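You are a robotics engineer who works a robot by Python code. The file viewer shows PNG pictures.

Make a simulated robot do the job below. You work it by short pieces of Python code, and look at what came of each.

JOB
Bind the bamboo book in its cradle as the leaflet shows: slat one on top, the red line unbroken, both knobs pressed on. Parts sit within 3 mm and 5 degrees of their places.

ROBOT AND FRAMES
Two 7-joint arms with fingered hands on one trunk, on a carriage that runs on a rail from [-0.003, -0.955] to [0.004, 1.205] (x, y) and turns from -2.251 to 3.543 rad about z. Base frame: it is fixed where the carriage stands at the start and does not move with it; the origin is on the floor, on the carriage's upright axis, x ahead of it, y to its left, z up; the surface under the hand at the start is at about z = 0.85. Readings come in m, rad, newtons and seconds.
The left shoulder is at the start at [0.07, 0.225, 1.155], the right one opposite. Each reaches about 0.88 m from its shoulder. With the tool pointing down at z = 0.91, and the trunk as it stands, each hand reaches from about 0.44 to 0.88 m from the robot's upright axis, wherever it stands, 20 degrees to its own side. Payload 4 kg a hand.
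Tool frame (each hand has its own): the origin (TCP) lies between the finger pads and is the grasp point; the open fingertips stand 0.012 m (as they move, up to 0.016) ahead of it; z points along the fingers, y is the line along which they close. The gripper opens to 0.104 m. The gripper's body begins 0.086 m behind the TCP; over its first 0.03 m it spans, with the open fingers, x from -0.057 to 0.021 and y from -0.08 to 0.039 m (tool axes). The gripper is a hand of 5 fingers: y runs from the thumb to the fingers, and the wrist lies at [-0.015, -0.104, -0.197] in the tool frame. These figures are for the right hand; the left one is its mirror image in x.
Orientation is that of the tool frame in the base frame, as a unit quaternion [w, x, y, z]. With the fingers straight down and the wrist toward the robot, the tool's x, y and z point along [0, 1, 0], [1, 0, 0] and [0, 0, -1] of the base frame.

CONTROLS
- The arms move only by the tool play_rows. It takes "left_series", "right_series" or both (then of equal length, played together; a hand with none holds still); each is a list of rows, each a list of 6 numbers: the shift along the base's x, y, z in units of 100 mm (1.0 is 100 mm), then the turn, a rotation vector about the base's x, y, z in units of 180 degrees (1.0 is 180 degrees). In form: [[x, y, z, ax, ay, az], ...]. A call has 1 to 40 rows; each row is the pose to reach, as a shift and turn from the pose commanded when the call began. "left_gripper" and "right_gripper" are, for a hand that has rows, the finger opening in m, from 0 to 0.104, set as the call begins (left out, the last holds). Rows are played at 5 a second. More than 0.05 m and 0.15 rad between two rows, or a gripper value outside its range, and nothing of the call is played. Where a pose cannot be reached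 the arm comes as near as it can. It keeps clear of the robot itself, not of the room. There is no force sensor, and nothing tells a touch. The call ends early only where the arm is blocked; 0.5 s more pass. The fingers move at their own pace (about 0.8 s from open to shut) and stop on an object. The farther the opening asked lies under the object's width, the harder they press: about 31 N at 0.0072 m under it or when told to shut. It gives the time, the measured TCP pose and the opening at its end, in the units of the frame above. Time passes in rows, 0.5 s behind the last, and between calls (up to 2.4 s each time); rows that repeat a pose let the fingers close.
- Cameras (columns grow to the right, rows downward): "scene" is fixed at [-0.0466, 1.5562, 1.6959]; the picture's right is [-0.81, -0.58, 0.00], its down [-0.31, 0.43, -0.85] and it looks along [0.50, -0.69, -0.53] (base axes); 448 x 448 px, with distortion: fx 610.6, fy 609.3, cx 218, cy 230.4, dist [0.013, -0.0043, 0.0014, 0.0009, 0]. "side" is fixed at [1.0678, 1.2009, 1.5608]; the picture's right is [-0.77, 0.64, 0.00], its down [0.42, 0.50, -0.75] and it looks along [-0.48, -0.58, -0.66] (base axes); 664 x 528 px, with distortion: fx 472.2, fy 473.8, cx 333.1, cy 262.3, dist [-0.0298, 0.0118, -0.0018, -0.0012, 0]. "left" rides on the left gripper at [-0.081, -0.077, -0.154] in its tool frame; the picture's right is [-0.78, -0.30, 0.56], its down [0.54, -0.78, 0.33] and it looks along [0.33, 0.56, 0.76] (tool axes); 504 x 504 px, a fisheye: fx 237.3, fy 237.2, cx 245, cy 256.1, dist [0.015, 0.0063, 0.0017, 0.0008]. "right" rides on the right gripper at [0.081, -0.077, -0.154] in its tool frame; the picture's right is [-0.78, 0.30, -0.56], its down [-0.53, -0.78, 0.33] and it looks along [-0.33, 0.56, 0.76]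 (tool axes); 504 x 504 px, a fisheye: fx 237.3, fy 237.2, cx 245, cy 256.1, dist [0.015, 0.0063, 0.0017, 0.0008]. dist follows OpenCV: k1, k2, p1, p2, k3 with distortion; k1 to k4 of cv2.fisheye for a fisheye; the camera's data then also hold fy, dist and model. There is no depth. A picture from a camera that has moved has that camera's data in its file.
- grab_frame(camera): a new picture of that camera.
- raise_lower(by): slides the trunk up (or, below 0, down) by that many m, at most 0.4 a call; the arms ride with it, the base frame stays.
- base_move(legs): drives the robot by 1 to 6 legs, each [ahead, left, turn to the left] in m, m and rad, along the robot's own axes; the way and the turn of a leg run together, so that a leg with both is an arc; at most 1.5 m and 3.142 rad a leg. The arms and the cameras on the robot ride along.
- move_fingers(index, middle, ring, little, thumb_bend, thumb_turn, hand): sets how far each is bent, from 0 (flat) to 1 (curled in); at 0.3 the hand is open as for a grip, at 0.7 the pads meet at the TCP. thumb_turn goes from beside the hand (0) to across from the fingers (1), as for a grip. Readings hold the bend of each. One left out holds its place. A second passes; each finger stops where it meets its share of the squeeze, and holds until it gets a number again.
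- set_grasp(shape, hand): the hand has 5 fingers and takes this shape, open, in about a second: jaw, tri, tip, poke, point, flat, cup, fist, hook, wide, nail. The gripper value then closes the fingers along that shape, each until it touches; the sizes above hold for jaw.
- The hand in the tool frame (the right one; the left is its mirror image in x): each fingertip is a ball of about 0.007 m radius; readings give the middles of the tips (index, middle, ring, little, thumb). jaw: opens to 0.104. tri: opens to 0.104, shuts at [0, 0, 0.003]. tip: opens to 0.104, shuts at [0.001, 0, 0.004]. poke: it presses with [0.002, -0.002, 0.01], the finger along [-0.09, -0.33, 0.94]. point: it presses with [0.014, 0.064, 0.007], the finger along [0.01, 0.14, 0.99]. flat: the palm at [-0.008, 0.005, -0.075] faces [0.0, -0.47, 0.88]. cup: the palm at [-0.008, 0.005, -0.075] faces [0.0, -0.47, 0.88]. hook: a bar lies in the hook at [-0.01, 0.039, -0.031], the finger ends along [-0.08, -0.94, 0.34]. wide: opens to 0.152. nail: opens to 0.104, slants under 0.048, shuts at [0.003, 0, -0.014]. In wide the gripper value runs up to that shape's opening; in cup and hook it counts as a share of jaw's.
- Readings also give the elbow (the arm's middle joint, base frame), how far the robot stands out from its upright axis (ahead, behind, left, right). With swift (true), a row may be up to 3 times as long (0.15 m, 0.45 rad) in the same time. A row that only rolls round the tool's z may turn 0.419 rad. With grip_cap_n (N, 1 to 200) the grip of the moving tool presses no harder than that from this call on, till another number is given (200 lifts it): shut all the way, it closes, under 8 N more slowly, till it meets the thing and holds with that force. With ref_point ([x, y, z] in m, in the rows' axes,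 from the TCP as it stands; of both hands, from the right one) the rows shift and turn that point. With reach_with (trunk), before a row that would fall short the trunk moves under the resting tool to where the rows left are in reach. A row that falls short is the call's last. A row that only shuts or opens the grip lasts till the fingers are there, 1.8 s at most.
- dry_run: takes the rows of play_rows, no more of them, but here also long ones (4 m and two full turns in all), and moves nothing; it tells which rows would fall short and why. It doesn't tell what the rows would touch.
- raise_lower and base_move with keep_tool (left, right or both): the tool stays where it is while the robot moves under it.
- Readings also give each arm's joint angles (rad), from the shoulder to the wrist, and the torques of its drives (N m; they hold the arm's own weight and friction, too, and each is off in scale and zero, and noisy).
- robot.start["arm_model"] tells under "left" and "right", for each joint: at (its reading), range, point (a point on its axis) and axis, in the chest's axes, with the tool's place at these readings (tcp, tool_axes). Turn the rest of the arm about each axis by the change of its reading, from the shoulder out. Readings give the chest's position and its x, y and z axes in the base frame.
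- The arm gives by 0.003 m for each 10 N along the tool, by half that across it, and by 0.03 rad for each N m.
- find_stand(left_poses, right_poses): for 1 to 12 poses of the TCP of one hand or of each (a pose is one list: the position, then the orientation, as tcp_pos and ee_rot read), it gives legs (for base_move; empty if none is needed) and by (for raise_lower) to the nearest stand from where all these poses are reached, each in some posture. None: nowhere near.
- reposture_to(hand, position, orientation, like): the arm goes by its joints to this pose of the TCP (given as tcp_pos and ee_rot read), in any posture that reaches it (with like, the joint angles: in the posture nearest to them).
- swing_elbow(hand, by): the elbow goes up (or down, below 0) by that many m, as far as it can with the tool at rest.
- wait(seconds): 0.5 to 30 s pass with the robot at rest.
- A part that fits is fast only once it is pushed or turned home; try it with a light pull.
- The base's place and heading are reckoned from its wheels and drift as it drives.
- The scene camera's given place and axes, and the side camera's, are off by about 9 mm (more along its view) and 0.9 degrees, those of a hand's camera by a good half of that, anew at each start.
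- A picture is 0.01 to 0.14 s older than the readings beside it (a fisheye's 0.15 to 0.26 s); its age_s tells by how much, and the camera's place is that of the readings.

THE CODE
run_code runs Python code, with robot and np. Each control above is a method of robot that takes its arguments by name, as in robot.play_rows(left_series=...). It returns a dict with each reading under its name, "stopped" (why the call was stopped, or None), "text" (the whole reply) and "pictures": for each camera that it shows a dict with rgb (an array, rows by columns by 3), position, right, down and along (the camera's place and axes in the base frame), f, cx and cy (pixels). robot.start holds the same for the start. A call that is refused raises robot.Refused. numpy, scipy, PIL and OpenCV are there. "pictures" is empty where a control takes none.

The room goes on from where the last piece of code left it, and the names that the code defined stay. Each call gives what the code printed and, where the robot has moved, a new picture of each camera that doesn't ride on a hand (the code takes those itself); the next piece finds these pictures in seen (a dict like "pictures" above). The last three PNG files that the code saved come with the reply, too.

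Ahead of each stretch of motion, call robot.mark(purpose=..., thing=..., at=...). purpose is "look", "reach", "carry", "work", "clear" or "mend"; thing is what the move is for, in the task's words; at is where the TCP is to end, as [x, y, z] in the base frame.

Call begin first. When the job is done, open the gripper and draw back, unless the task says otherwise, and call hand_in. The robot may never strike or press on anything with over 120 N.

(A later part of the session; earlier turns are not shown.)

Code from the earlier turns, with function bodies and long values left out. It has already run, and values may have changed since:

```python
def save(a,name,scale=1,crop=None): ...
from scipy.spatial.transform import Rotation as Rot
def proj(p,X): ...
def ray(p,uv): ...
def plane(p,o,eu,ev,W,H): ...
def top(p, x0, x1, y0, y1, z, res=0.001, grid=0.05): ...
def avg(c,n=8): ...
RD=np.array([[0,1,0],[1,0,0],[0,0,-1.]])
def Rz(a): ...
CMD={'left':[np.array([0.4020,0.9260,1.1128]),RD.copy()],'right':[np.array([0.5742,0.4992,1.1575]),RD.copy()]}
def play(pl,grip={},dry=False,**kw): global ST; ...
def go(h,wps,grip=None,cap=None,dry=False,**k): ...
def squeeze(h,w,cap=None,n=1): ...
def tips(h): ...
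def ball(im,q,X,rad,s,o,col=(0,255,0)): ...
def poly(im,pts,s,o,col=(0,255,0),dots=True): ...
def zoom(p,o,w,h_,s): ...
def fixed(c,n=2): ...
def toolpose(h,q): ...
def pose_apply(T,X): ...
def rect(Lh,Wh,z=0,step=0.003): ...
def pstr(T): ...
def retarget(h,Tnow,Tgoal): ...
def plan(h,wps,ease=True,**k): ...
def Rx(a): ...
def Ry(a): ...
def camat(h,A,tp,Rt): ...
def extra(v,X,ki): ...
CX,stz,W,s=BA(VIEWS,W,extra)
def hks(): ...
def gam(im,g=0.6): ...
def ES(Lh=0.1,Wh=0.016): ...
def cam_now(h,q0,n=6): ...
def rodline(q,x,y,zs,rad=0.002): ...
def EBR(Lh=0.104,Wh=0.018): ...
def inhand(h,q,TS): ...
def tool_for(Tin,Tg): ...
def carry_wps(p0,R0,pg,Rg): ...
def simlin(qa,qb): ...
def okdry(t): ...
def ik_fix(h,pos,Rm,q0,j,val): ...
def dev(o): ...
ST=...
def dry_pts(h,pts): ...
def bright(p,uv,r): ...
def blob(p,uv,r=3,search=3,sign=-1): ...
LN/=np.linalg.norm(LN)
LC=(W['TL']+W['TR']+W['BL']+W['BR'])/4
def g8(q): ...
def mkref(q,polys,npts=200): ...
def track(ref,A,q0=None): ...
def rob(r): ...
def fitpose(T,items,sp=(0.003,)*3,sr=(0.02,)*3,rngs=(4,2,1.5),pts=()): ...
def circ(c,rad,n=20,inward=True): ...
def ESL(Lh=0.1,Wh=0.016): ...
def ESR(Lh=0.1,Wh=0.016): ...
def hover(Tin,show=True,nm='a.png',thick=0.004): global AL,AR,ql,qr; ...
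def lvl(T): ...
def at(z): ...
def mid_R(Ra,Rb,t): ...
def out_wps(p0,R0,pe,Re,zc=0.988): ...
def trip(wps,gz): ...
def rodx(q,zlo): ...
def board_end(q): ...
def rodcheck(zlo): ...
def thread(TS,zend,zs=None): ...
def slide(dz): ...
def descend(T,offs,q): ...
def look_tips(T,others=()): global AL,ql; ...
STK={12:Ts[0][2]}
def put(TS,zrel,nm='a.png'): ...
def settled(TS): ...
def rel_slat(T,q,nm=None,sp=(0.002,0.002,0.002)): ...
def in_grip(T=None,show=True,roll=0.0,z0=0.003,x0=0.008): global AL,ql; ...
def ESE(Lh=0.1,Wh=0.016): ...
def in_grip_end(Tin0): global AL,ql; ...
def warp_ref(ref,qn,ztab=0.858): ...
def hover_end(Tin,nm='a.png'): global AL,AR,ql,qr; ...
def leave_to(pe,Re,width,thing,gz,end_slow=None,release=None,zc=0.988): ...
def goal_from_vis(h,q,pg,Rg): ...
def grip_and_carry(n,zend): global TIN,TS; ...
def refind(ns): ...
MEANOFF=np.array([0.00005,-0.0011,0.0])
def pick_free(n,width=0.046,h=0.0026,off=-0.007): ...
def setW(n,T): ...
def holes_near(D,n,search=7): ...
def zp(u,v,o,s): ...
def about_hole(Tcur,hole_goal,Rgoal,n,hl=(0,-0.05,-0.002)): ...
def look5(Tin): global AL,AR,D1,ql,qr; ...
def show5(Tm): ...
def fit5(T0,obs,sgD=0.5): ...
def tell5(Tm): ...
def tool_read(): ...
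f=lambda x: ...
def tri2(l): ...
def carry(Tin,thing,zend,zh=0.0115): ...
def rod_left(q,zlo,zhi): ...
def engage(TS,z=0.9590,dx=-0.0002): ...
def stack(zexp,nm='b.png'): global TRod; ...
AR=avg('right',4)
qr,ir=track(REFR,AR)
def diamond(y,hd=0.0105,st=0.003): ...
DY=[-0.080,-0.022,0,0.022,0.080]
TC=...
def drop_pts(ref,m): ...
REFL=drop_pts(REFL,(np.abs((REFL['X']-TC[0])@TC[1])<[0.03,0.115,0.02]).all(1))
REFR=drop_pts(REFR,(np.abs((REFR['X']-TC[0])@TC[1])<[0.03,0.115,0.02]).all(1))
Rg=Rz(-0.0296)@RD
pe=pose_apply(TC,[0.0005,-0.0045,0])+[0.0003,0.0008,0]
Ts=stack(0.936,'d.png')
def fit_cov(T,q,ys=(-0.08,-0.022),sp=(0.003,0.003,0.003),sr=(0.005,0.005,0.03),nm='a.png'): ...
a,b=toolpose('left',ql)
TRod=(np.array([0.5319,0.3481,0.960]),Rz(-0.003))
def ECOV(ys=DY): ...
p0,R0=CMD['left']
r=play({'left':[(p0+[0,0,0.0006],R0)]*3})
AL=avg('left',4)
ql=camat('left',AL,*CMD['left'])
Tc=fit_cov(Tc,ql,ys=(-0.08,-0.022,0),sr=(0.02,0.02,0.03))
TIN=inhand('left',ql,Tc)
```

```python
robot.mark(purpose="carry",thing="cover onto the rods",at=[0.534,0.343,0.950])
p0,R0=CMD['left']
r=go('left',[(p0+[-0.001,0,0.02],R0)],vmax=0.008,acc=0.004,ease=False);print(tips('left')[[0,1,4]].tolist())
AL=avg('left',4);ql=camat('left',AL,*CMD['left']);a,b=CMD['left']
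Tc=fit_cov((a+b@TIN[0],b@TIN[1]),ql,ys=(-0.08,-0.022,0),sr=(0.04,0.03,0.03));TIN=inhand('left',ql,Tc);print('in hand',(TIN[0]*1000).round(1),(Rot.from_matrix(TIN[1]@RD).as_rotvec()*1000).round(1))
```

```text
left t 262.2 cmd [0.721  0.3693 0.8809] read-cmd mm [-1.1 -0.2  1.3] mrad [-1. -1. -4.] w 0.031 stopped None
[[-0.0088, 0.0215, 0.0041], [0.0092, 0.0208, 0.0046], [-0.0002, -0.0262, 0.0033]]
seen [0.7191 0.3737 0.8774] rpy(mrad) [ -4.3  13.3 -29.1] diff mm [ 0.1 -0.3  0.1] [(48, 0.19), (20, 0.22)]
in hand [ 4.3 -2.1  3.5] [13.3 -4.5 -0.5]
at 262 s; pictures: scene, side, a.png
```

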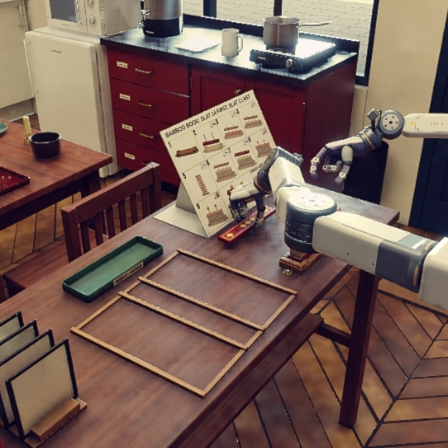

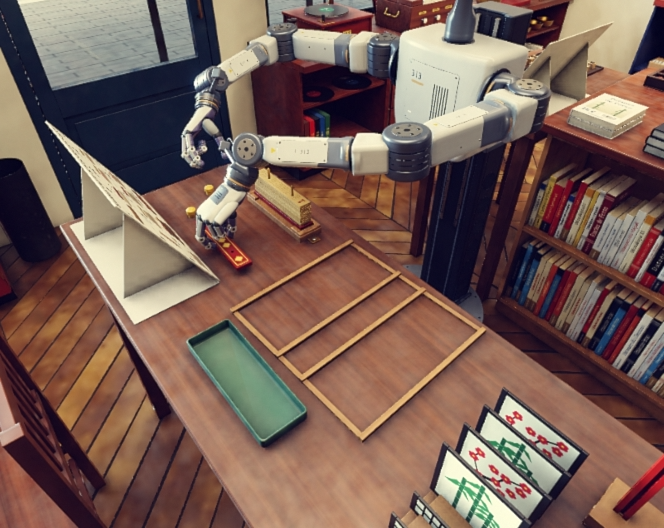

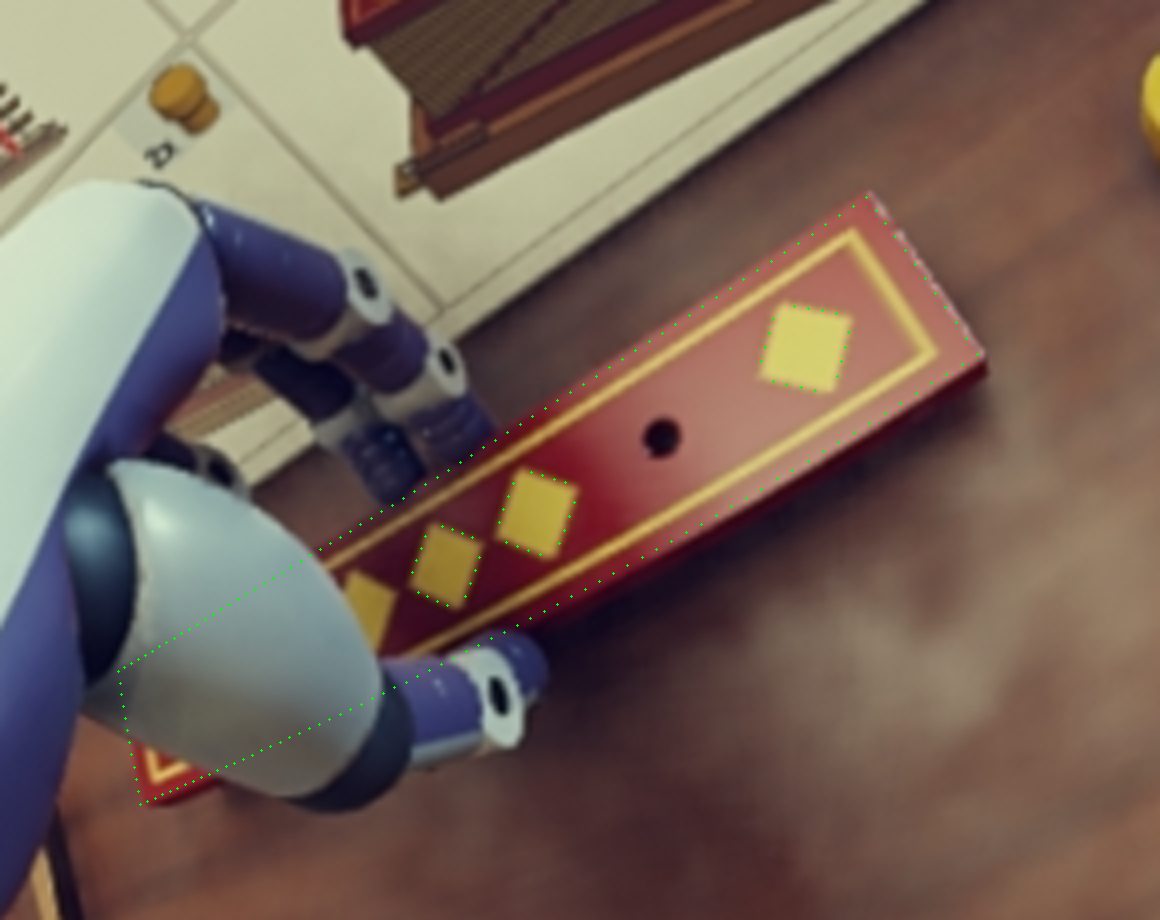

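```python
Ti=(TIN[0],RD.T)
pg,Rg=tool_for(Ti,(TRod[0]+[0,0,0.0155],TRod[1]));pg=pg-MEANOFF
p0,R0=CMD['left']
wps=[(np.array([0.66,0.358,pg[2]+0.016]),mid_R(R0,Rg,0.6)),(pg+[0,0,0.016],Rg),(pg,Rg)]
pl=plan('left',wps,vmax=0.036,acc=0.011,rnd=[0.045,0.012],slow=[(-0.05,None,0.02),(-0.022,None,0.010),(-0.003,None,0.0015)]);pl=pl+[pl[-1]]
t=play({'left':list(pl)},dry=True);assert okdry(t),t
r=play({'left':pl});print(tips('left')[[0,1,4]].tolist())
def hover_c(Tin,nm='a.png'):
    global ql,qr,AL,AR
    AL=avg('left',5);AR=avg('right',4)
    q0=camat('left',AL,*CMD['left']);ql,il=track(REFL,AL,q0);qr,ir=track(REFR,AR)
    a,b=toolpose('left',ql);print('track',il,ir,'vis-cmd',((a-CMD['left'][0])*1000).round(1),(Rot.from_matrix(b@CMD['left'][1].T).as_rotvec()*1000).round(1))
    T=(a+b@Tin[0],b@Tin[1]);EL=ECOV((-0.08,-0.022,0))
    T1,i1,_=fitpose(T,[(ql,EL,'slat',-1)],sp=(0.002,0.002,0.002),sr=(0.02,0.02,0.03),rngs=(4,2.5,1.5));print('left only ',pstr(T1),i1)
    Tr,i2,_=fitpose(T1,[(qr,ECOV(),'slat',-1)],sp=(0.002,0.0005,0.002),sr=(0.02,0.005,0.03),rngs=(2,1.5));print('right only',pstr(Tr),i2)
    T2,info,M=fitpose(T1,[(ql,EL,'slat',-1),(qr,ECOV(),'slat',-1)],sp=(0.003,)*3,sr=(0.03,)*3,rngs=(2,1.5,1.2))
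    H=pose_apply(T2,[[0,-0.05,-0.008],[0,0.05,-0.008]]);Rp=pose_apply(TRod,[[0,-0.05,0],[0,0.05,0]])
    print('cover',pstr(T2),info);print('hole bottom-rod mm R,L',((H-Rp)*1000).round(1).tolist())
    ims=[]
    for q,o,w,h_,s in ((ql,(225,215),150,130,5),(qr,(0,270),150,130,5)):
        im=zoom(q,o,w,h_,s);poly(im,proj(q,pose_apply(T2,[e[0] for e in ECOV()]+rect(0.104,0.018)+[[0,0.05,0],[0,-0.05,0]])),s,o,(0,255,255))
        poly(im,proj(q,pose_apply(TRod,[[0,y,-z] for z in np.arange(0,0.025,0.008) for y in(-.05,.05)])),s,o);ims.append(im)
    save(np.hstack(ims),nm);return T2
TS=hover_c(TIN)
```

```text
left t 265.5 cmd [0.5339 0.3449 0.979 ] read-cmd mm [-0.6  0.6 -1.5] mrad [ 0.  3. -3.] w 0.031 stopped None
[[-0.0088, 0.0215, 0.0041], [0.0092, 0.0208, 0.0046], [-0.0002, -0.0262, 0.0033]]
track (187, 192, 0.05) (168, 188, 0.059) vis-cmd [-1.  -0.8  0.2] [ 0.6  4.  -0.1]
left only  [0.5308 0.3484 0.9757] rpy(mrad) [-8.  20.6 -2.5] [(48, 0.14)]
right only [0.5311 0.3483 0.976 ] rpy(mrad) [-14.4  20.4  -9.6] [(80, 0.24)]
cover [0.5307 0.3483 0.9759] rpy(mrad) [-15.1  29.   -6.9] [(48, 0.13), (80, 0.2)]
hole bottom-rod mm R,L [[-1.6, 0.1, 8.7], [-1.2, 0.1, 7.1]]
at 266 s; pictures: scene, side, a.png
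```

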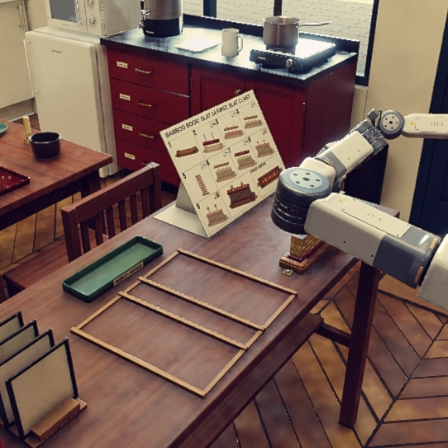

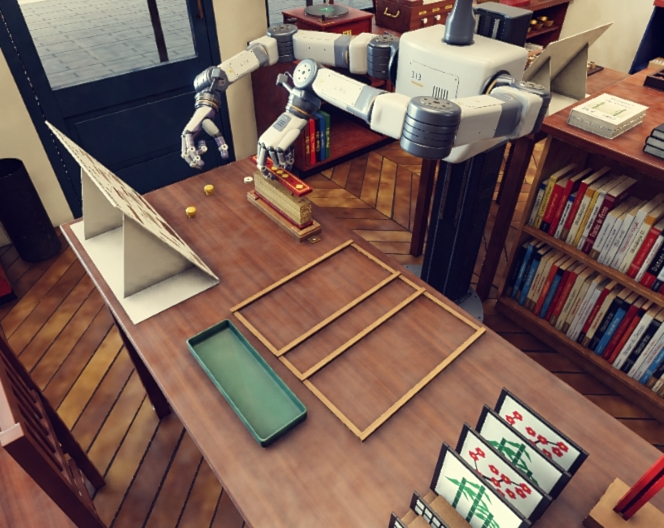

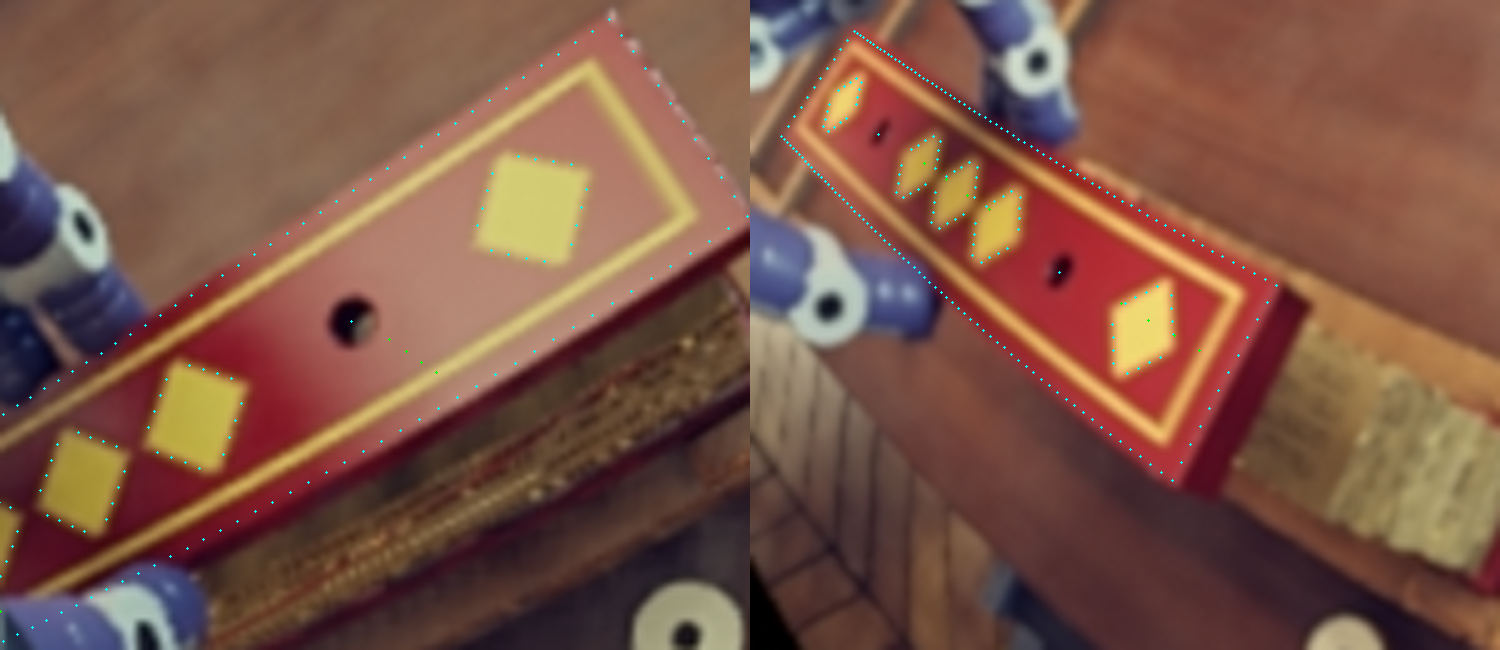

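```python
Ti=inhand('left',ql,TS);Tl=lvl(settled(TS));Tl=(Tl[0],Rz(-0.005)@Rx(-0.010))
g=lambda z_:retarget('left',Tl,(at(z_)[0]+[0.0002,0,0],TRod[1]))
r=play({'left':[g(z_) for z_ in (0.9742,0.972,0.9694,0.9667,0.9644,0.963,0.963)]});ez=r['left_tcp_pos'][2]-CMD['left'][0][2]
T2=hover_c(Ti);Tj=inhand('left',ql,T2);dv=Rot.from_matrix(Tj[1]@Ti[1].T).as_rotvec()
print('change in hand',((Tj[0]-Ti[0])*1000).round(1),(dv*1000).round(0),'w',r['left_gripper_width'])
```

```text
left t 267.0 cmd [0.5345 0.345  0.9662] read-cmd mm [-0.8  0.3  1.2] mrad [ 3. -1. -5.] w 0.031 stopped None
track (185, 192, 0.05) (166, 188, 0.057) vis-cmd [ 0.  -0.7  0.1] [ 3.1  2.3 -1.2]
left only  [0.5324 0.3484 0.963 ] rpy(mrad) [-0.8 28.4 -3.8] [(48, 0.14)]
right only [0.5328 0.3483 0.9637] rpy(mrad) [ 2.2 28.1 -7.9] [(80, 0.21)]
cover [0.5323 0.3483 0.9635] rpy(mrad) [ 0.9 39.3 -4. ] [(48, 0.15), (80, 0.18)]
hole bottom-rod mm R,L [[-0.0, 0.2, -4.6], [0.1, 0.2, -4.5]]
change in hand [-0.1 -0.1 -0.3] [12.  3. -2.] w 0.031
at 267 s; pictures: scene, side, a.png
```

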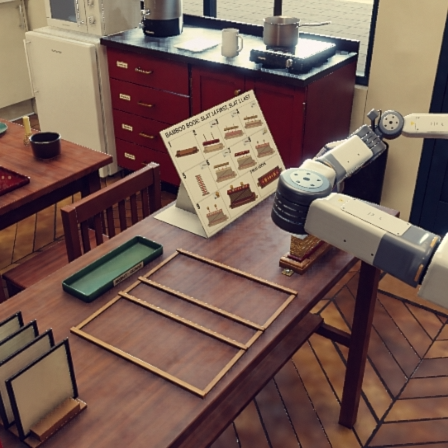

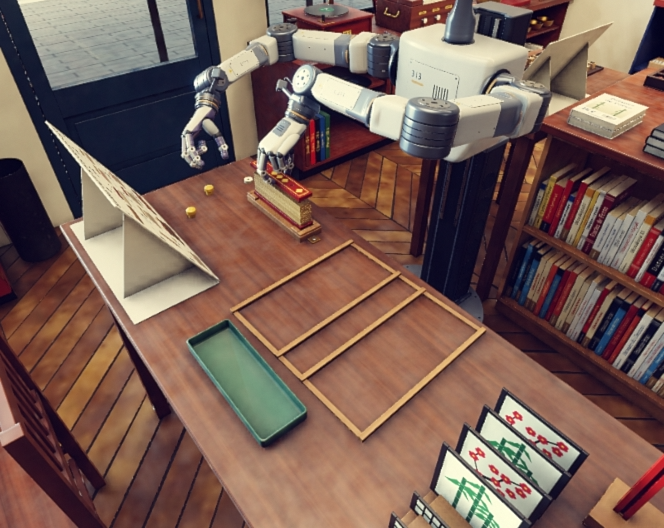

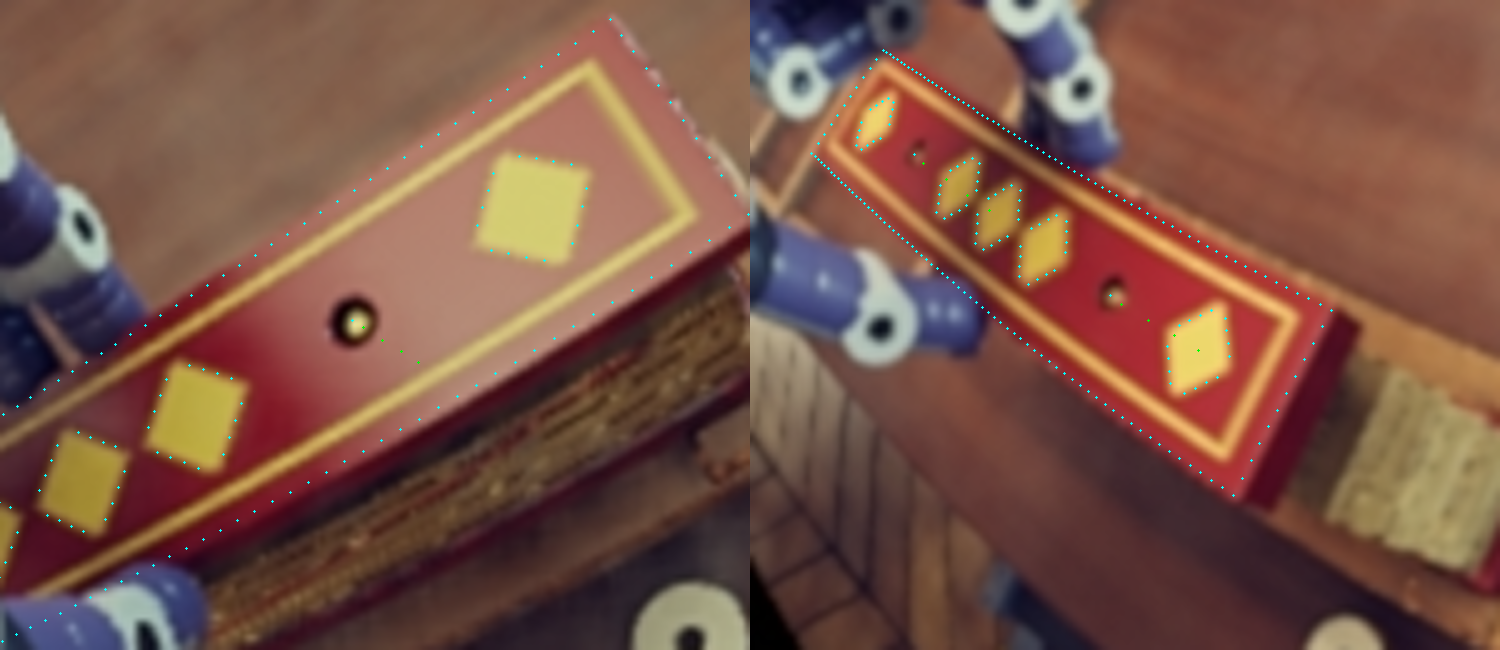

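```python
r=slide(0.9445-T2[0][2])
AR=avg('right',5);qr,ir=track(REFR,AR)
Tc,info,_=fitpose(at(0.944),[(qr,ECOV(),'slat',-1)],sp=(0.002,0.0005,0.004),sr=(0.02,0.005,0.03),rngs=(3,2,1.5));print('cover',pstr(Tc),info)
save(top(qr,0.42,0.60,0.10,0.36,0.856,res=0.00025),'a.png')
PL=np.array([0.609,0.540,0.950]);RL=Rx(-np.pi/4)@RD
p0,R0=CMD['left']
print(dry_pts('left',[(p0+[0,0,0.03],R0),(p0+[0.03,0.07,0.04],mid_R(R0,RL,0.3)),(PL,RL)]))
wB=W['wB'].copy();wA=W['wA'].copy();print(wA,wB,ST['right_joint angles'])
pts=[(np.array([wB[0],wB[1],0.90]),RD),(np.array([wB[0],wB[1],0.861]),RD),(np.array([0.52,0.2,0.99]),RD),(np.array([0.532,0.298,0.955]),RD),(np.array([0.50,0.29,0.99]),Rz(-0.7)@RD),(np.array([wA[0],wA[1],0.93]),Rz(-1.45)@RD),(np.array([wA[0],wA[1],0.861]),Rz(-1.45)@RD)]
print(dry_pts('right',pts))
pts+=[(np.array([wA[0],wA[1],0.98]),Rz(-1.45)@RD),(np.array([0.532,0.398,0.98]),RD),(np.array([0.532,0.398,0.955]),RD)]
print(dry_pts('right',pts))
```

```text
left t 267.8 cmd [0.5345 0.345  0.9473] read-cmd mm [-1.  -1.2  1.6] mrad [-0. -1. -5.] w 0.0311 stopped None
[[-0.0088, 0.0215, 0.0041], [0.0092, 0.0208, 0.0046], [-0.0002, -0.0262, 0.0033]] [15.62, 0.39, 6.52, -0.9, -0.55, 0.12, -0.02]
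cover [0.5323 0.3481 0.9468] rpy(mrad) [-0.3  0.  -9.3] [(80, 0.21)]
every row is in reach
left fingertips at the last pose, as now bent (base frame): [[0.63, 0.531, 0.953], [0.63, 0.543, 0.94], [0.605, 0.604, 0.978], [0.603, 0.616, 0.974], [0.582, 0.538, 0.947]]
[0.47633765 0.28826951 0.85643979] [0.51235508 0.15076011 0.85626208] [1.482, 1.244, -1.566, 1.602, -1.038, 0.639, -2.813]
right hand would fall short: row 5, 6, 7 (row 5: the arm would meet the other arm; short by 0.047 m and 0.716 rad; the last pose is in reach with the trunk moved by 0.05 m; with reach_with the robot looks for a place from which the rows are in reach)
right fingertips at the last pose, as now bent (base frame): [[0.489, 0.255, 0.857], [0.472, 0.253, 0.857], [0.45, 0.292, 0.916], [0.439, 0.291, 0.922], [0.472, 0.323, 0.858]]
right hand would fall short: row 5, 6, 7, 8, 9, 10 (row 5: the arm would meet the other arm; short by 0.047 m and 0.716 rad; the last pose is in reach with the trunk moved by -0.15 m; with reach_with the robot looks for a place from which the rows are in reach)
right fingertips at the last pose, as now bent (base frame): [[0.566, 0.407, 0.951], [0.566, 0.39, 0.951], [0.525, 0.373, 1.01], [0.524, 0.362, 1.016], [0.497, 0.398, 0.952]]
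at 268 s; pictures: scene, side, a.png
```

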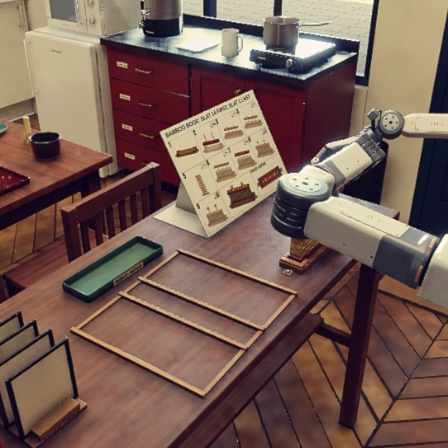

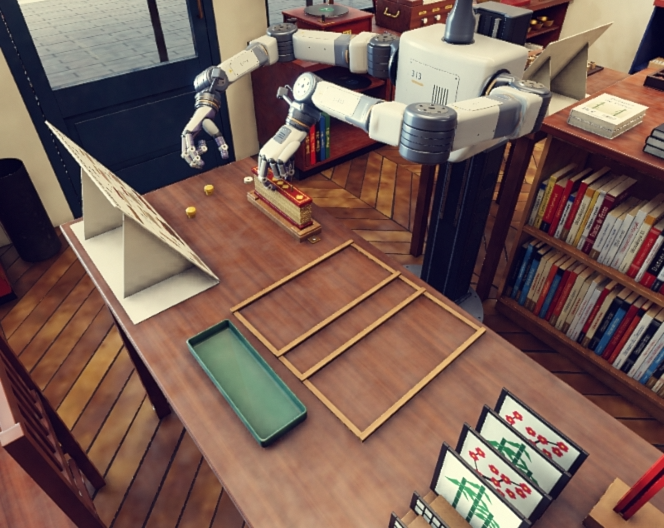

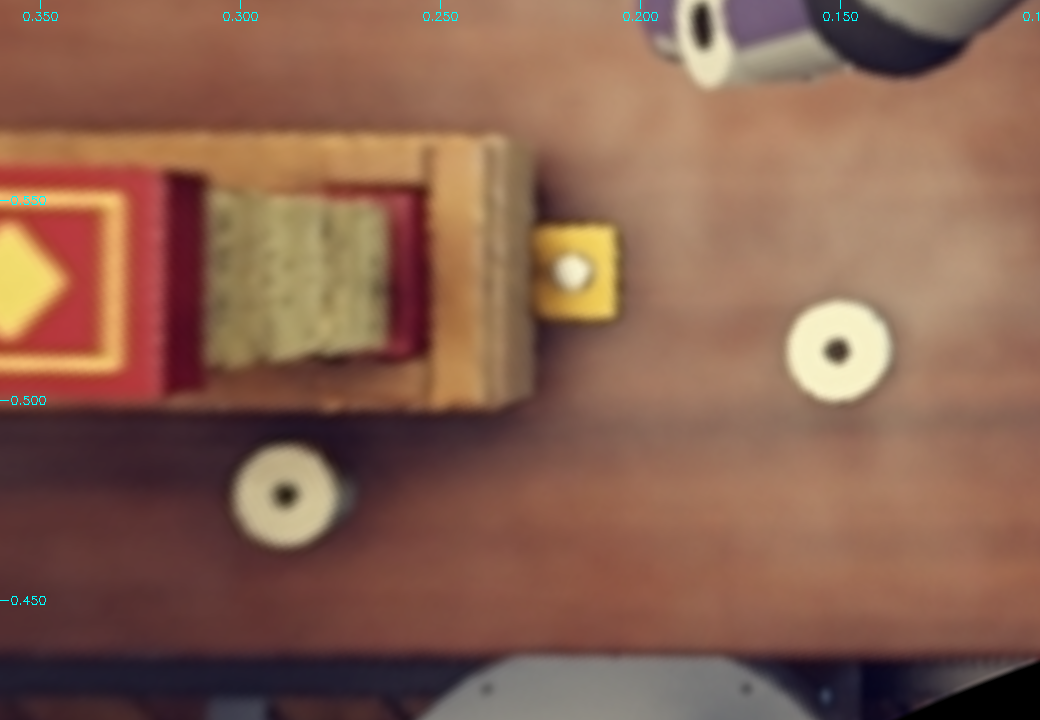

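```python
p0,R0=CMD['left']
plL=plan('left',[(p0+[0,0,0.032],R0),(p0+[0.03,0.08,0.045],mid_R(R0,RL,0.3)),(PL,RL)],rnd=[0.015,0.04],slow=[(0,0.008,0.008)])
pr,Rr=CMD['right'];pre=np.array([wB[0]-0.0003,wB[1],0.879])
RW=Ry(-0.02)@RD   # thumb a little lower, so all three tips reach the table
plR=plan('right',[(pre+[0.015,0,0.04],mid_R(Rr,RW,0.85)),(pre,RW)],vmax=0.035,acc=0.012,rnd=[0.02],slow=[(-0.012,None,0.006)])
plR=[tuple(CMD['right'])]*5+plR;plR+=[plR[-1]]
t=play({'left':list(plL),'right':list(plR)},dry=True);print(len(plL),len(plR),t);assert okdry(t)
print((RW@np.array([[0,0.02,0],[0,-0.02,0]]).T).T)
robot.mark(purpose="clear",thing="cover on the rods",at=list(map(float,PL)))
squeeze('left',0.052)
robot.mark(purpose="reach",thing="first washer",at=[float(pre[0]),float(pre[1]),0.861])
r=play({'left':plL,'right':plR},{'right':0.038})
print(tips('right').tolist(),r['right_joint angles'],r['right_joint torques'])
AL=avg('left',5);AR=avg('right',5)
save(zoom(AL,(0,0),504,504,2),'a.png');save(zoom(AR,(0,0),504,504,2),'b.png')
```

```text
11 19 every row is in reach
left fingertips at the last pose, as now bent (base frame): [[0.63, 0.531, 0.953], [0.63, 0.543, 0.94], [0.605, 0.604, 0.978], [0.603, 0.616, 0.974], [0.582, 0.538, 0.947]]
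right fingertips at the last pose, as now bent (base frame): [[0.546, 0.159, 0.876], [0.546, 0.142, 0.876], [0.504, 0.125, 0.934], [0.503, 0.114, 0.94], [0.477, 0.15, 0.875]]
[[ 0.019996    0.          0.00039997]
 [-0.019996    0.         -0.00039997]]
left t 269.2 cmd [0.5345 0.345  0.9473] read-cmd mm [-1.1 -0.7 -0.5] mrad [ 3. -1. -5.] w 0.0518 stopped None
left t 273.2 cmd [0.609 0.54  0.95 ] read-cmd mm [-1.1 -0.7  0.3] mrad [-0. -2. -2.] w 0.0518 stopped None
right t 273.2 cmd [0.5121 0.1508 0.879 ] read-cmd mm [-1.8  0.6  0.1] mrad [ 0.  0. -3.] w 0.0382 stopped None
[[0.0094, 0.0254, 0.004], [-0.0095, 0.0263, 0.0033], [-0.0251, -0.0075, -0.0554], [-0.0361, -0.0083, -0.0608], [0.0, -0.0269, 0.0033]] [1.574, 1.283, -1.74, 2.161, -2.246, 1.051, -2.059] [10.89, 1.25, 7.51, 1.38, -0.43, -0.48, -0.11]
at 273 s; pictures: scene, side, a.png, b.png
```

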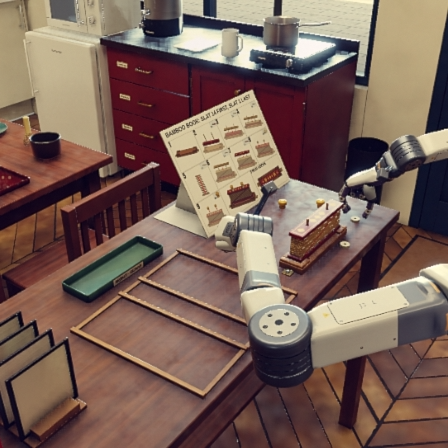

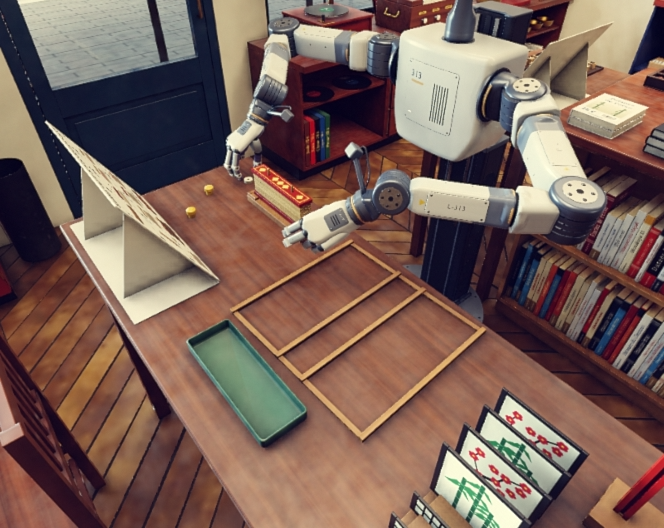

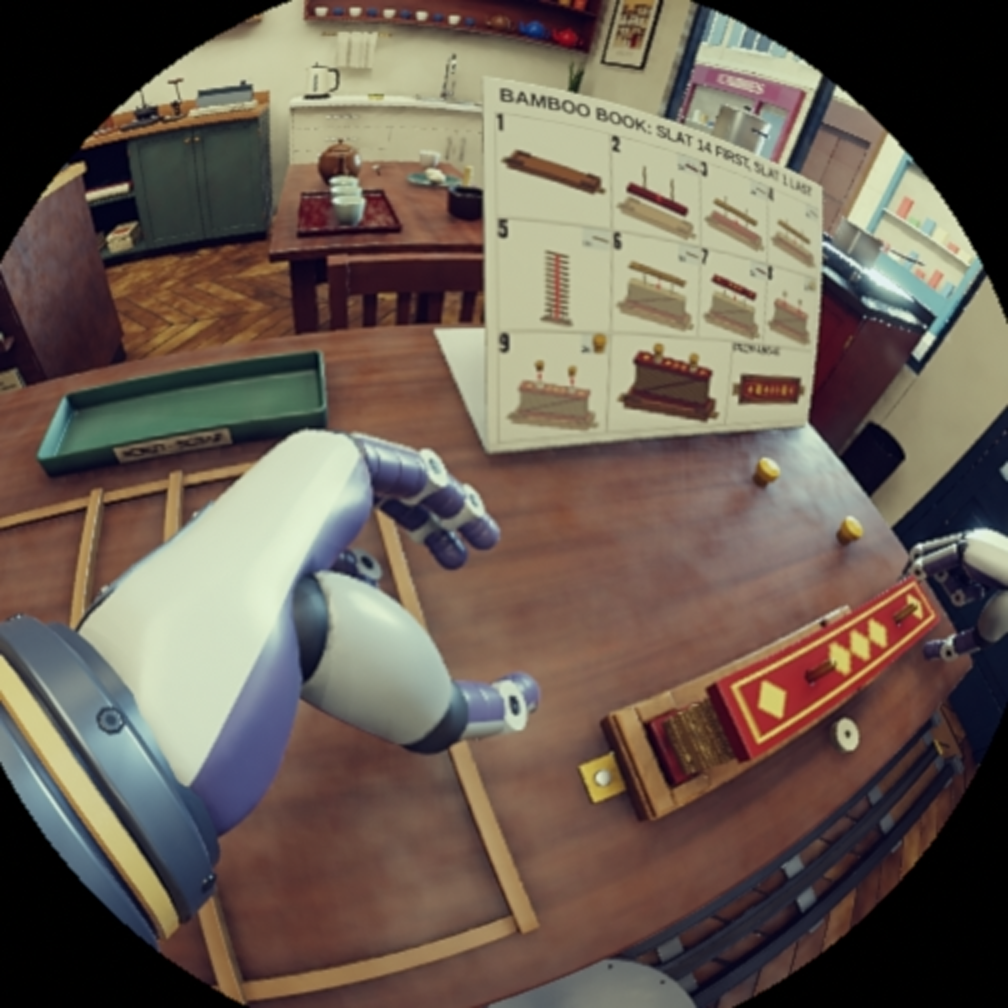

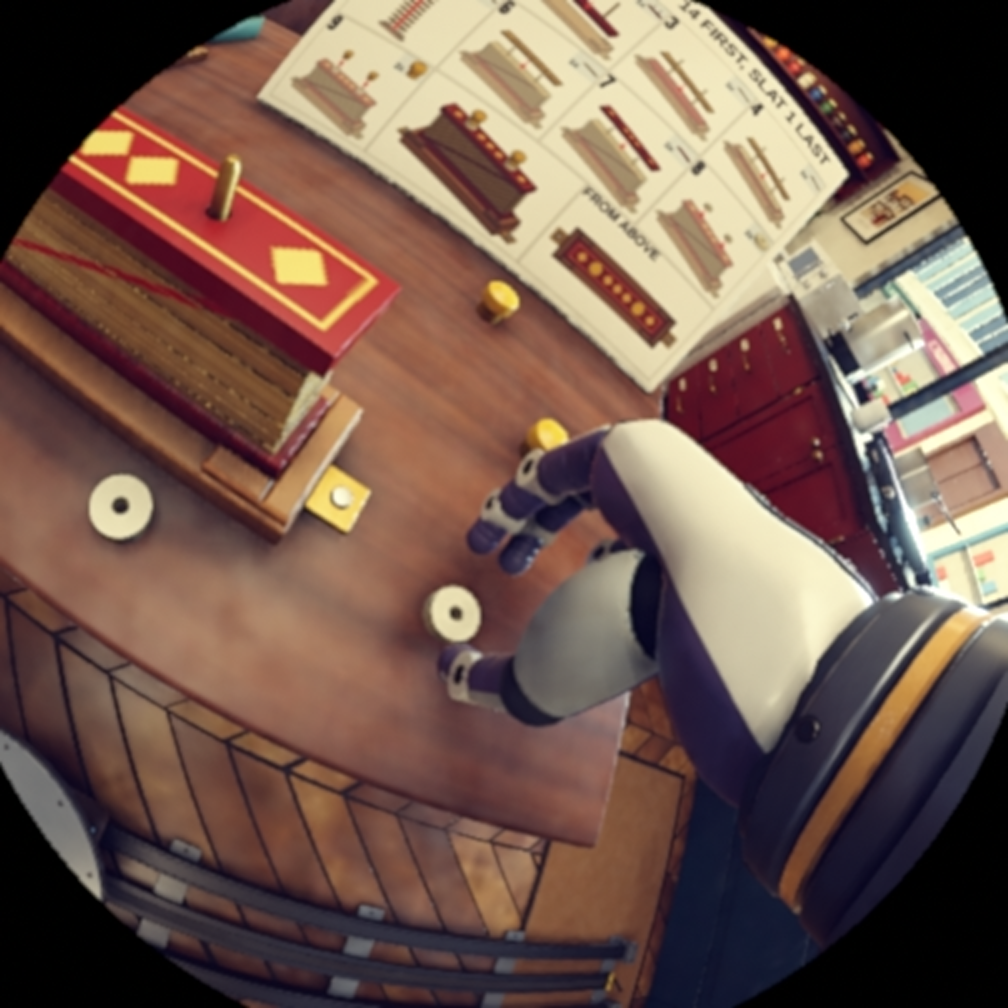

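```python
q0=camat('right',AR,*CMD['right']);qr,ir=track(warp_ref(REFR,q0),AR,q0);a,b=toolpose('right',qr)
print(ir,'vis-cmd',((a-CMD['right'][0])*1000).round(1),(Rot.from_matrix(b@CMD['right'][1].T).as_rotvec()*1000).round(1))
im=plane(qr,[0.516,0.46,0.965],[0,-0.0002,0],[0,0,-0.0002],1150,500);save(gam(im,0.65),'a.png')
# leaflet
ey=np.cross(LN,[0,0,1.]);ey/=np.linalg.norm(ey);ey*=np.sign(-ey[1]);ez=np.cross(LN,ey);ez*=np.sign(-ez[2])
ctr=LC+ (lambda d:0*d)(ey)
def on_leaf(q,uv):
    d=ray(q,np.array([uv],float))[0];return q['position']+d*((LC-q['position'])@LN)/(d@LN)
c=on_leaf(qr,(235,85));im=plane(qr,c-ey*0.20-ez*0.16,ey*0.0003,ez*0.0003,1350,760);save(im,'b.png')
Tc,info,_=fitpose(at(0.944),[(qr,ECOV((-0.08,-0.022,0)),'slat',-1)],sp=(0.002,0.002,0.002),sr=(0.005,0.005,0.02),rngs=(4,2,1.5));print('cover',pstr(Tc),info)
```

```text
(126, 158, 0.099) vis-cmd [-1.1  1.2  3.1] [-1.5  8.7 -4.1]
cover [0.5314 0.349  0.9473] rpy(mrad) [ -0.5  -2.1 -11.9] [(48, 0.23)]
at 273 s; pictures: a.png, b.png
```

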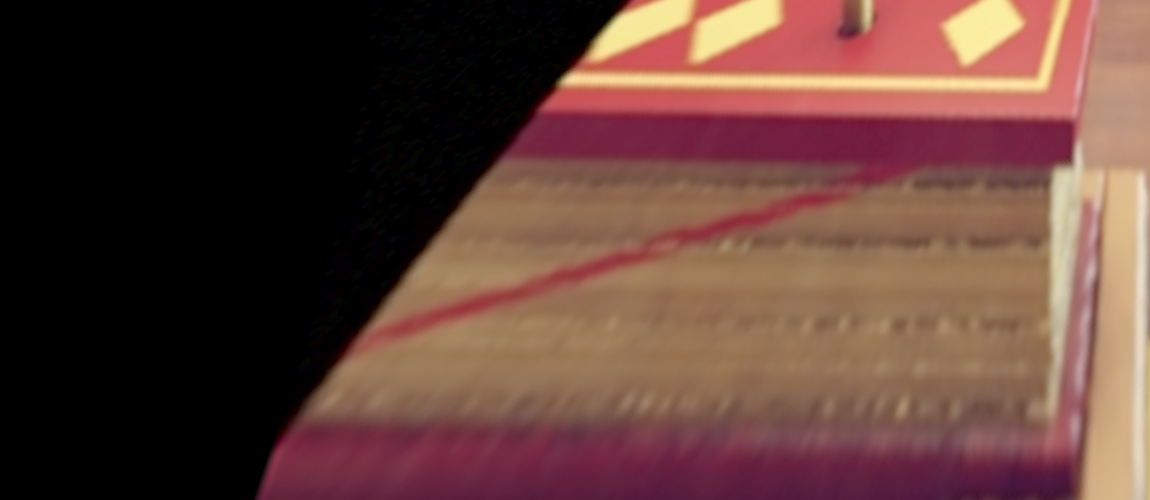

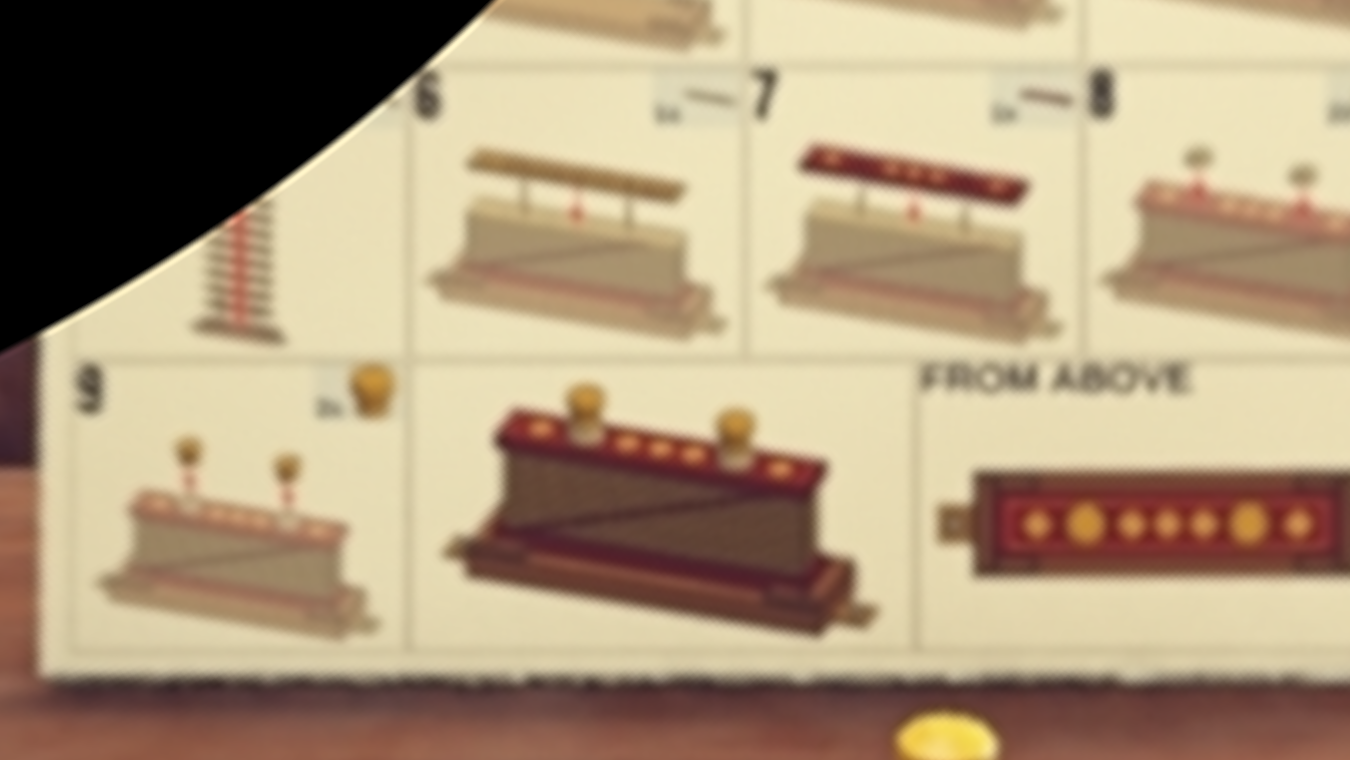

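```python
q0=camat('left',AL,*CMD['left']);ql,il=track(warp_ref(REFL,q0),AL,q0);a,b=toolpose('left',ql)
print(il,'vis-cmd',((a-CMD['left'][0])*1000).round(1),(Rot.from_matrix(b@CMD['left'][1].T).as_rotvec()*1000).round(1))
D1=fixed('side',5)
for nm,it in (('left',[(ql,ECOV((0.08,0,-0.022)),'slat',-1)]),('side',[(D1,ECOV((0.08,0.022,0,-0.022,-0.08)),'slat',-1)]),('all',[(ql,ECOV((0.08,0,-0.022)),'slat',-1),(qr,ECOV((-0.08,-0.022,0)),'slat',-1),(D1,ECOV(),'slat',-1)])):
    Tc,info,_=fitpose(at(0.945),it,sp=(0.002,0.0004 if nm!='all' else 0.002,0.003),sr=(0.005,0.005,0.02),rngs=(3,2,1.5));print(nm,pstr(Tc),info)
o=(280,270);im=zoom(ql,o,210,160,5);poly(im,proj(ql,pose_apply(Tc,[e[0] for e in ECOV()]+rect(0.104,0.018)+rect(0.104,0.018,z=-0.008))),5,o,(0,255,255))
poly(im,proj(ql,pose_apply(TRod,[[0,y,-z] for z in np.arange(0,0.0161,0.004) for y in(-.05,.05)])),5,o);save(im,'a.png')
def disc_fit(q,X,rad=0.0127,hole=0.0033,sz=0.001,angs=None,mode='gray',sp=0.003,sr=1e-4,rngs=(5,2.5,1.5),R0=np.eye(3)):
    E=circ([0,0,0],rad,36,inward=False)
    if angs is not None: E=[e for e in E if angs(e[0])]
    it=[(q,E,mode,-1)]+([(q,circ([0,0,0],hole,16),mode,-1)] if hole else [])
    return fitpose((np.array(X,float),R0),it,sp=(sp,sp,sz),sr=(sr,sr,1e-4),rngs=rngs)
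qc=camat('right',AR,*CMD['right'])
for q,nm in ((qr,'registered'),(qc,'cmd')):
    for k in ('wB','wA'):
        Tw,info,M=disc_fit(q,[W[k][0],W[k][1],0.856],sz=1e-5);q_,X,u,n=M[0];rs=((u-proj(q_,pose_apply(Tw,X)))*n).sum(1)
        q_,X,u,n=M[1];rh=((u-proj(q_,pose_apply(Tw,X)))*n).sum(1)
        print(nm,k,Tw[0].round(4),info,rs.mean().round(2),rh.mean().round(2))
Tw,_,_=disc_fit(qc,[W['wB'][0],W['wB'][1],0.856],sz=1e-5)
o=(190,250);im=zoom(qc,o,110,110,8);poly(im,proj(qc,pose_apply(Tw,[e[0] for z in (0,-0.006) for e in circ([0,0,z],0.0127,36)])),8,o);save(im,'b.png')
```

```text
(143, 192, 0.069) vis-cmd [-0.5  2.4  0.3] [ 3.1  1.6 -4. ]
left [0.5319 0.3482 0.9443] rpy(mrad) [ -3.   -0.1 -11.5] [(48, 0.28)]
side [0.5321 0.3481 0.9455] rpy(mrad) [ -2.5  -0.  -11. ] [(80, 0.14)]
all [0.5323 0.3498 0.9462] rpy(mrad) [ -2.7   0.4 -10.4] [(48, 0.37), (46, 0.3), (80, 0.17)]
registered wB [0.512  0.1507 0.856 ] [(36, 0.16), (16, 0.4)] -0.18 0.46
registered wA [0.4755 0.2904 0.856 ] [(36, 0.32), (16, 0.32)] -0.35 0.3
cmd wB [0.5121 0.151  0.856 ] [(36, 0.26), (16, 0.47)] -0.39 0.52
cmd wA [0.4756 0.2882 0.856 ] [(36, 0.71), (16, 0.32)] -0.62 0.37
at 273 s; pictures: a.png, b.png
```

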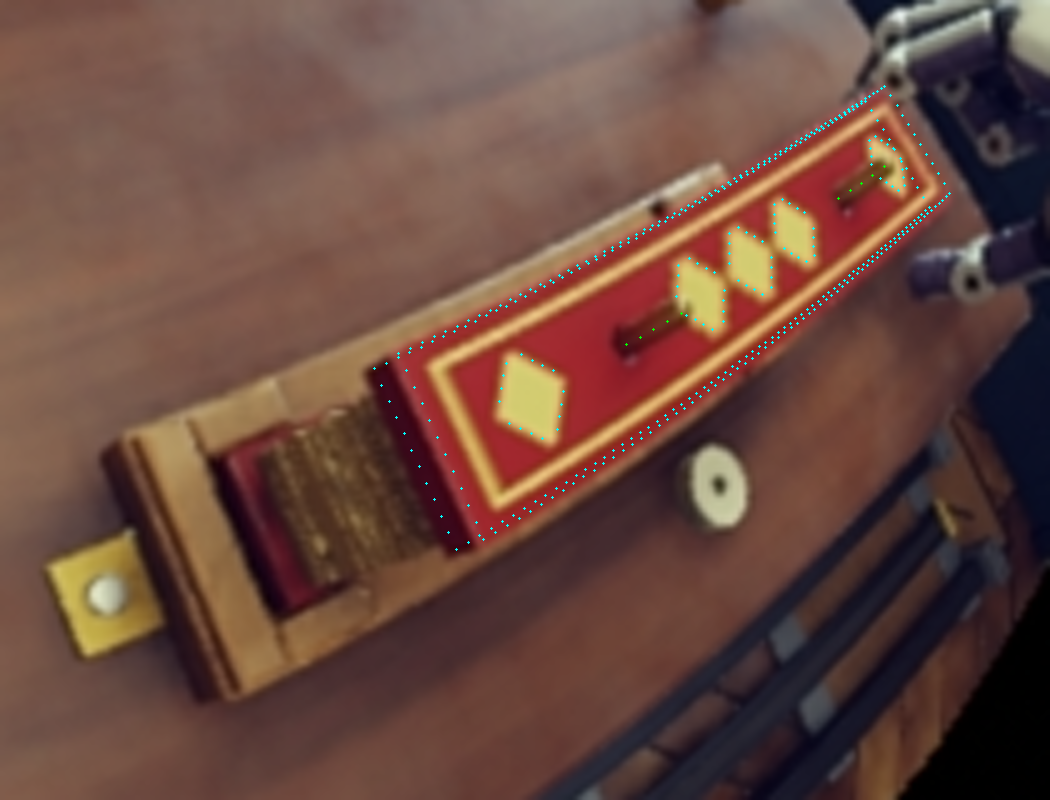

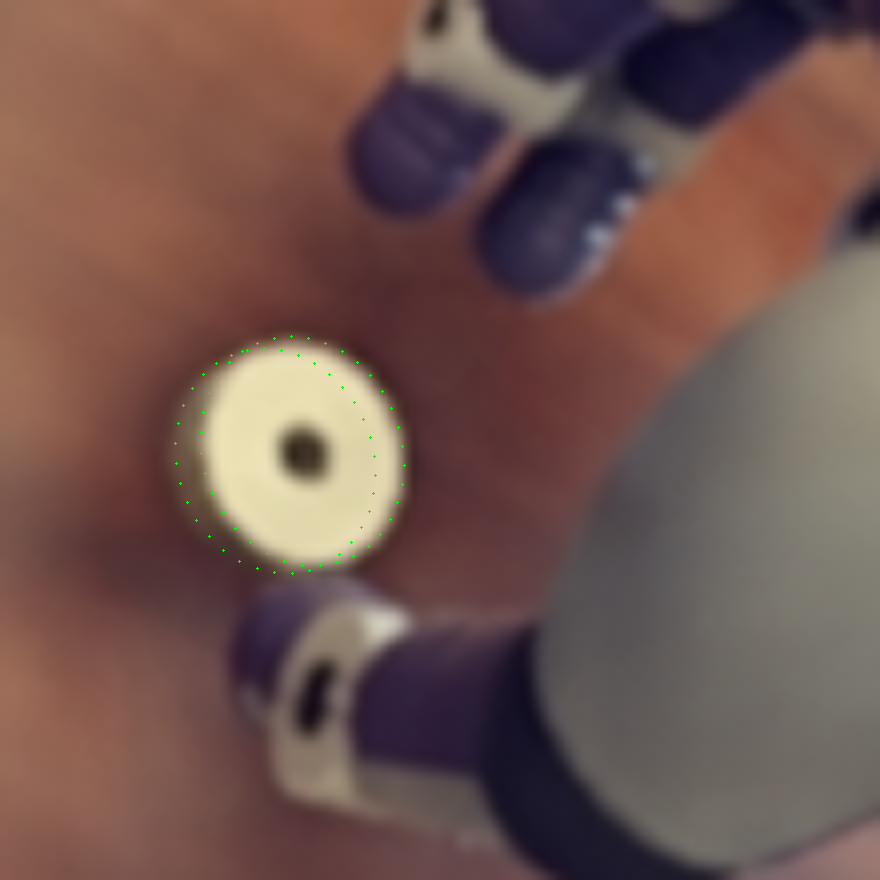

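```python
p0,R0=CMD['right'];pg=np.array([0.5124,0.1510,0.8604])
r=go('right',[(pg,R0)],vmax=0.007,acc=0.003);print(tips('right')[[0,1,4]].tolist(),r['right_joint torques'])
def look_w(X,sz=0.002,nm='a.png',rad=0.0124,angs=None,hole=0.003,th=0.006,sr=1e-4):
    global AR,qc
    AR=avg('right',5);qc=camat('right',AR,*CMD['right'])
    Tw,info,M=disc_fit(qc,X,rad=rad,hole=hole,sz=sz,angs=angs,sr=sr)
    Ti=inhand('right',qc,Tw);print('washer',pstr(Tw),info,'in tool',(Ti[0]*1000).round(1))
    o=(200,250);im=zoom(qc,o,100,100,9);poly(im,proj(qc,pose_apply(Tw,[e[0] for z in (0,-th) for e in circ([0,0,z],rad,36)])),9,o)
    a,b=CMD['right']
    for t_ in tips('right')[[0,1,4]]: ball(im,qc,a+b@t_,0.007,9,o,(255,0,0))
    save(im,nm);return Tw,Ti
Tw,Ti=look_w([0.5124,0.151,0.856],sz=1e-5)
```

```text
right t 274.7 cmd [0.5124 0.151  0.8604] read-cmd mm [ 0.4 -1.7  1.7] mrad [ 0.  0. -3.] w 0.0382 stopped None
[[0.0094, 0.0254, 0.004], [-0.0095, 0.0263, 0.0033], [-0.0007, -0.0276, 0.0028]] [10.31, 0.22, 6.06, 0.91, -0.08, -0.28, -0.19]
washer [0.511  0.1515 0.856 ] rpy(mrad) [ 0.  0. -0.] [(36, 0.12), (16, 0.07)] in tool [ 0.5 -1.5  4.4]
at 275 s; pictures: scene, side, a.png
```

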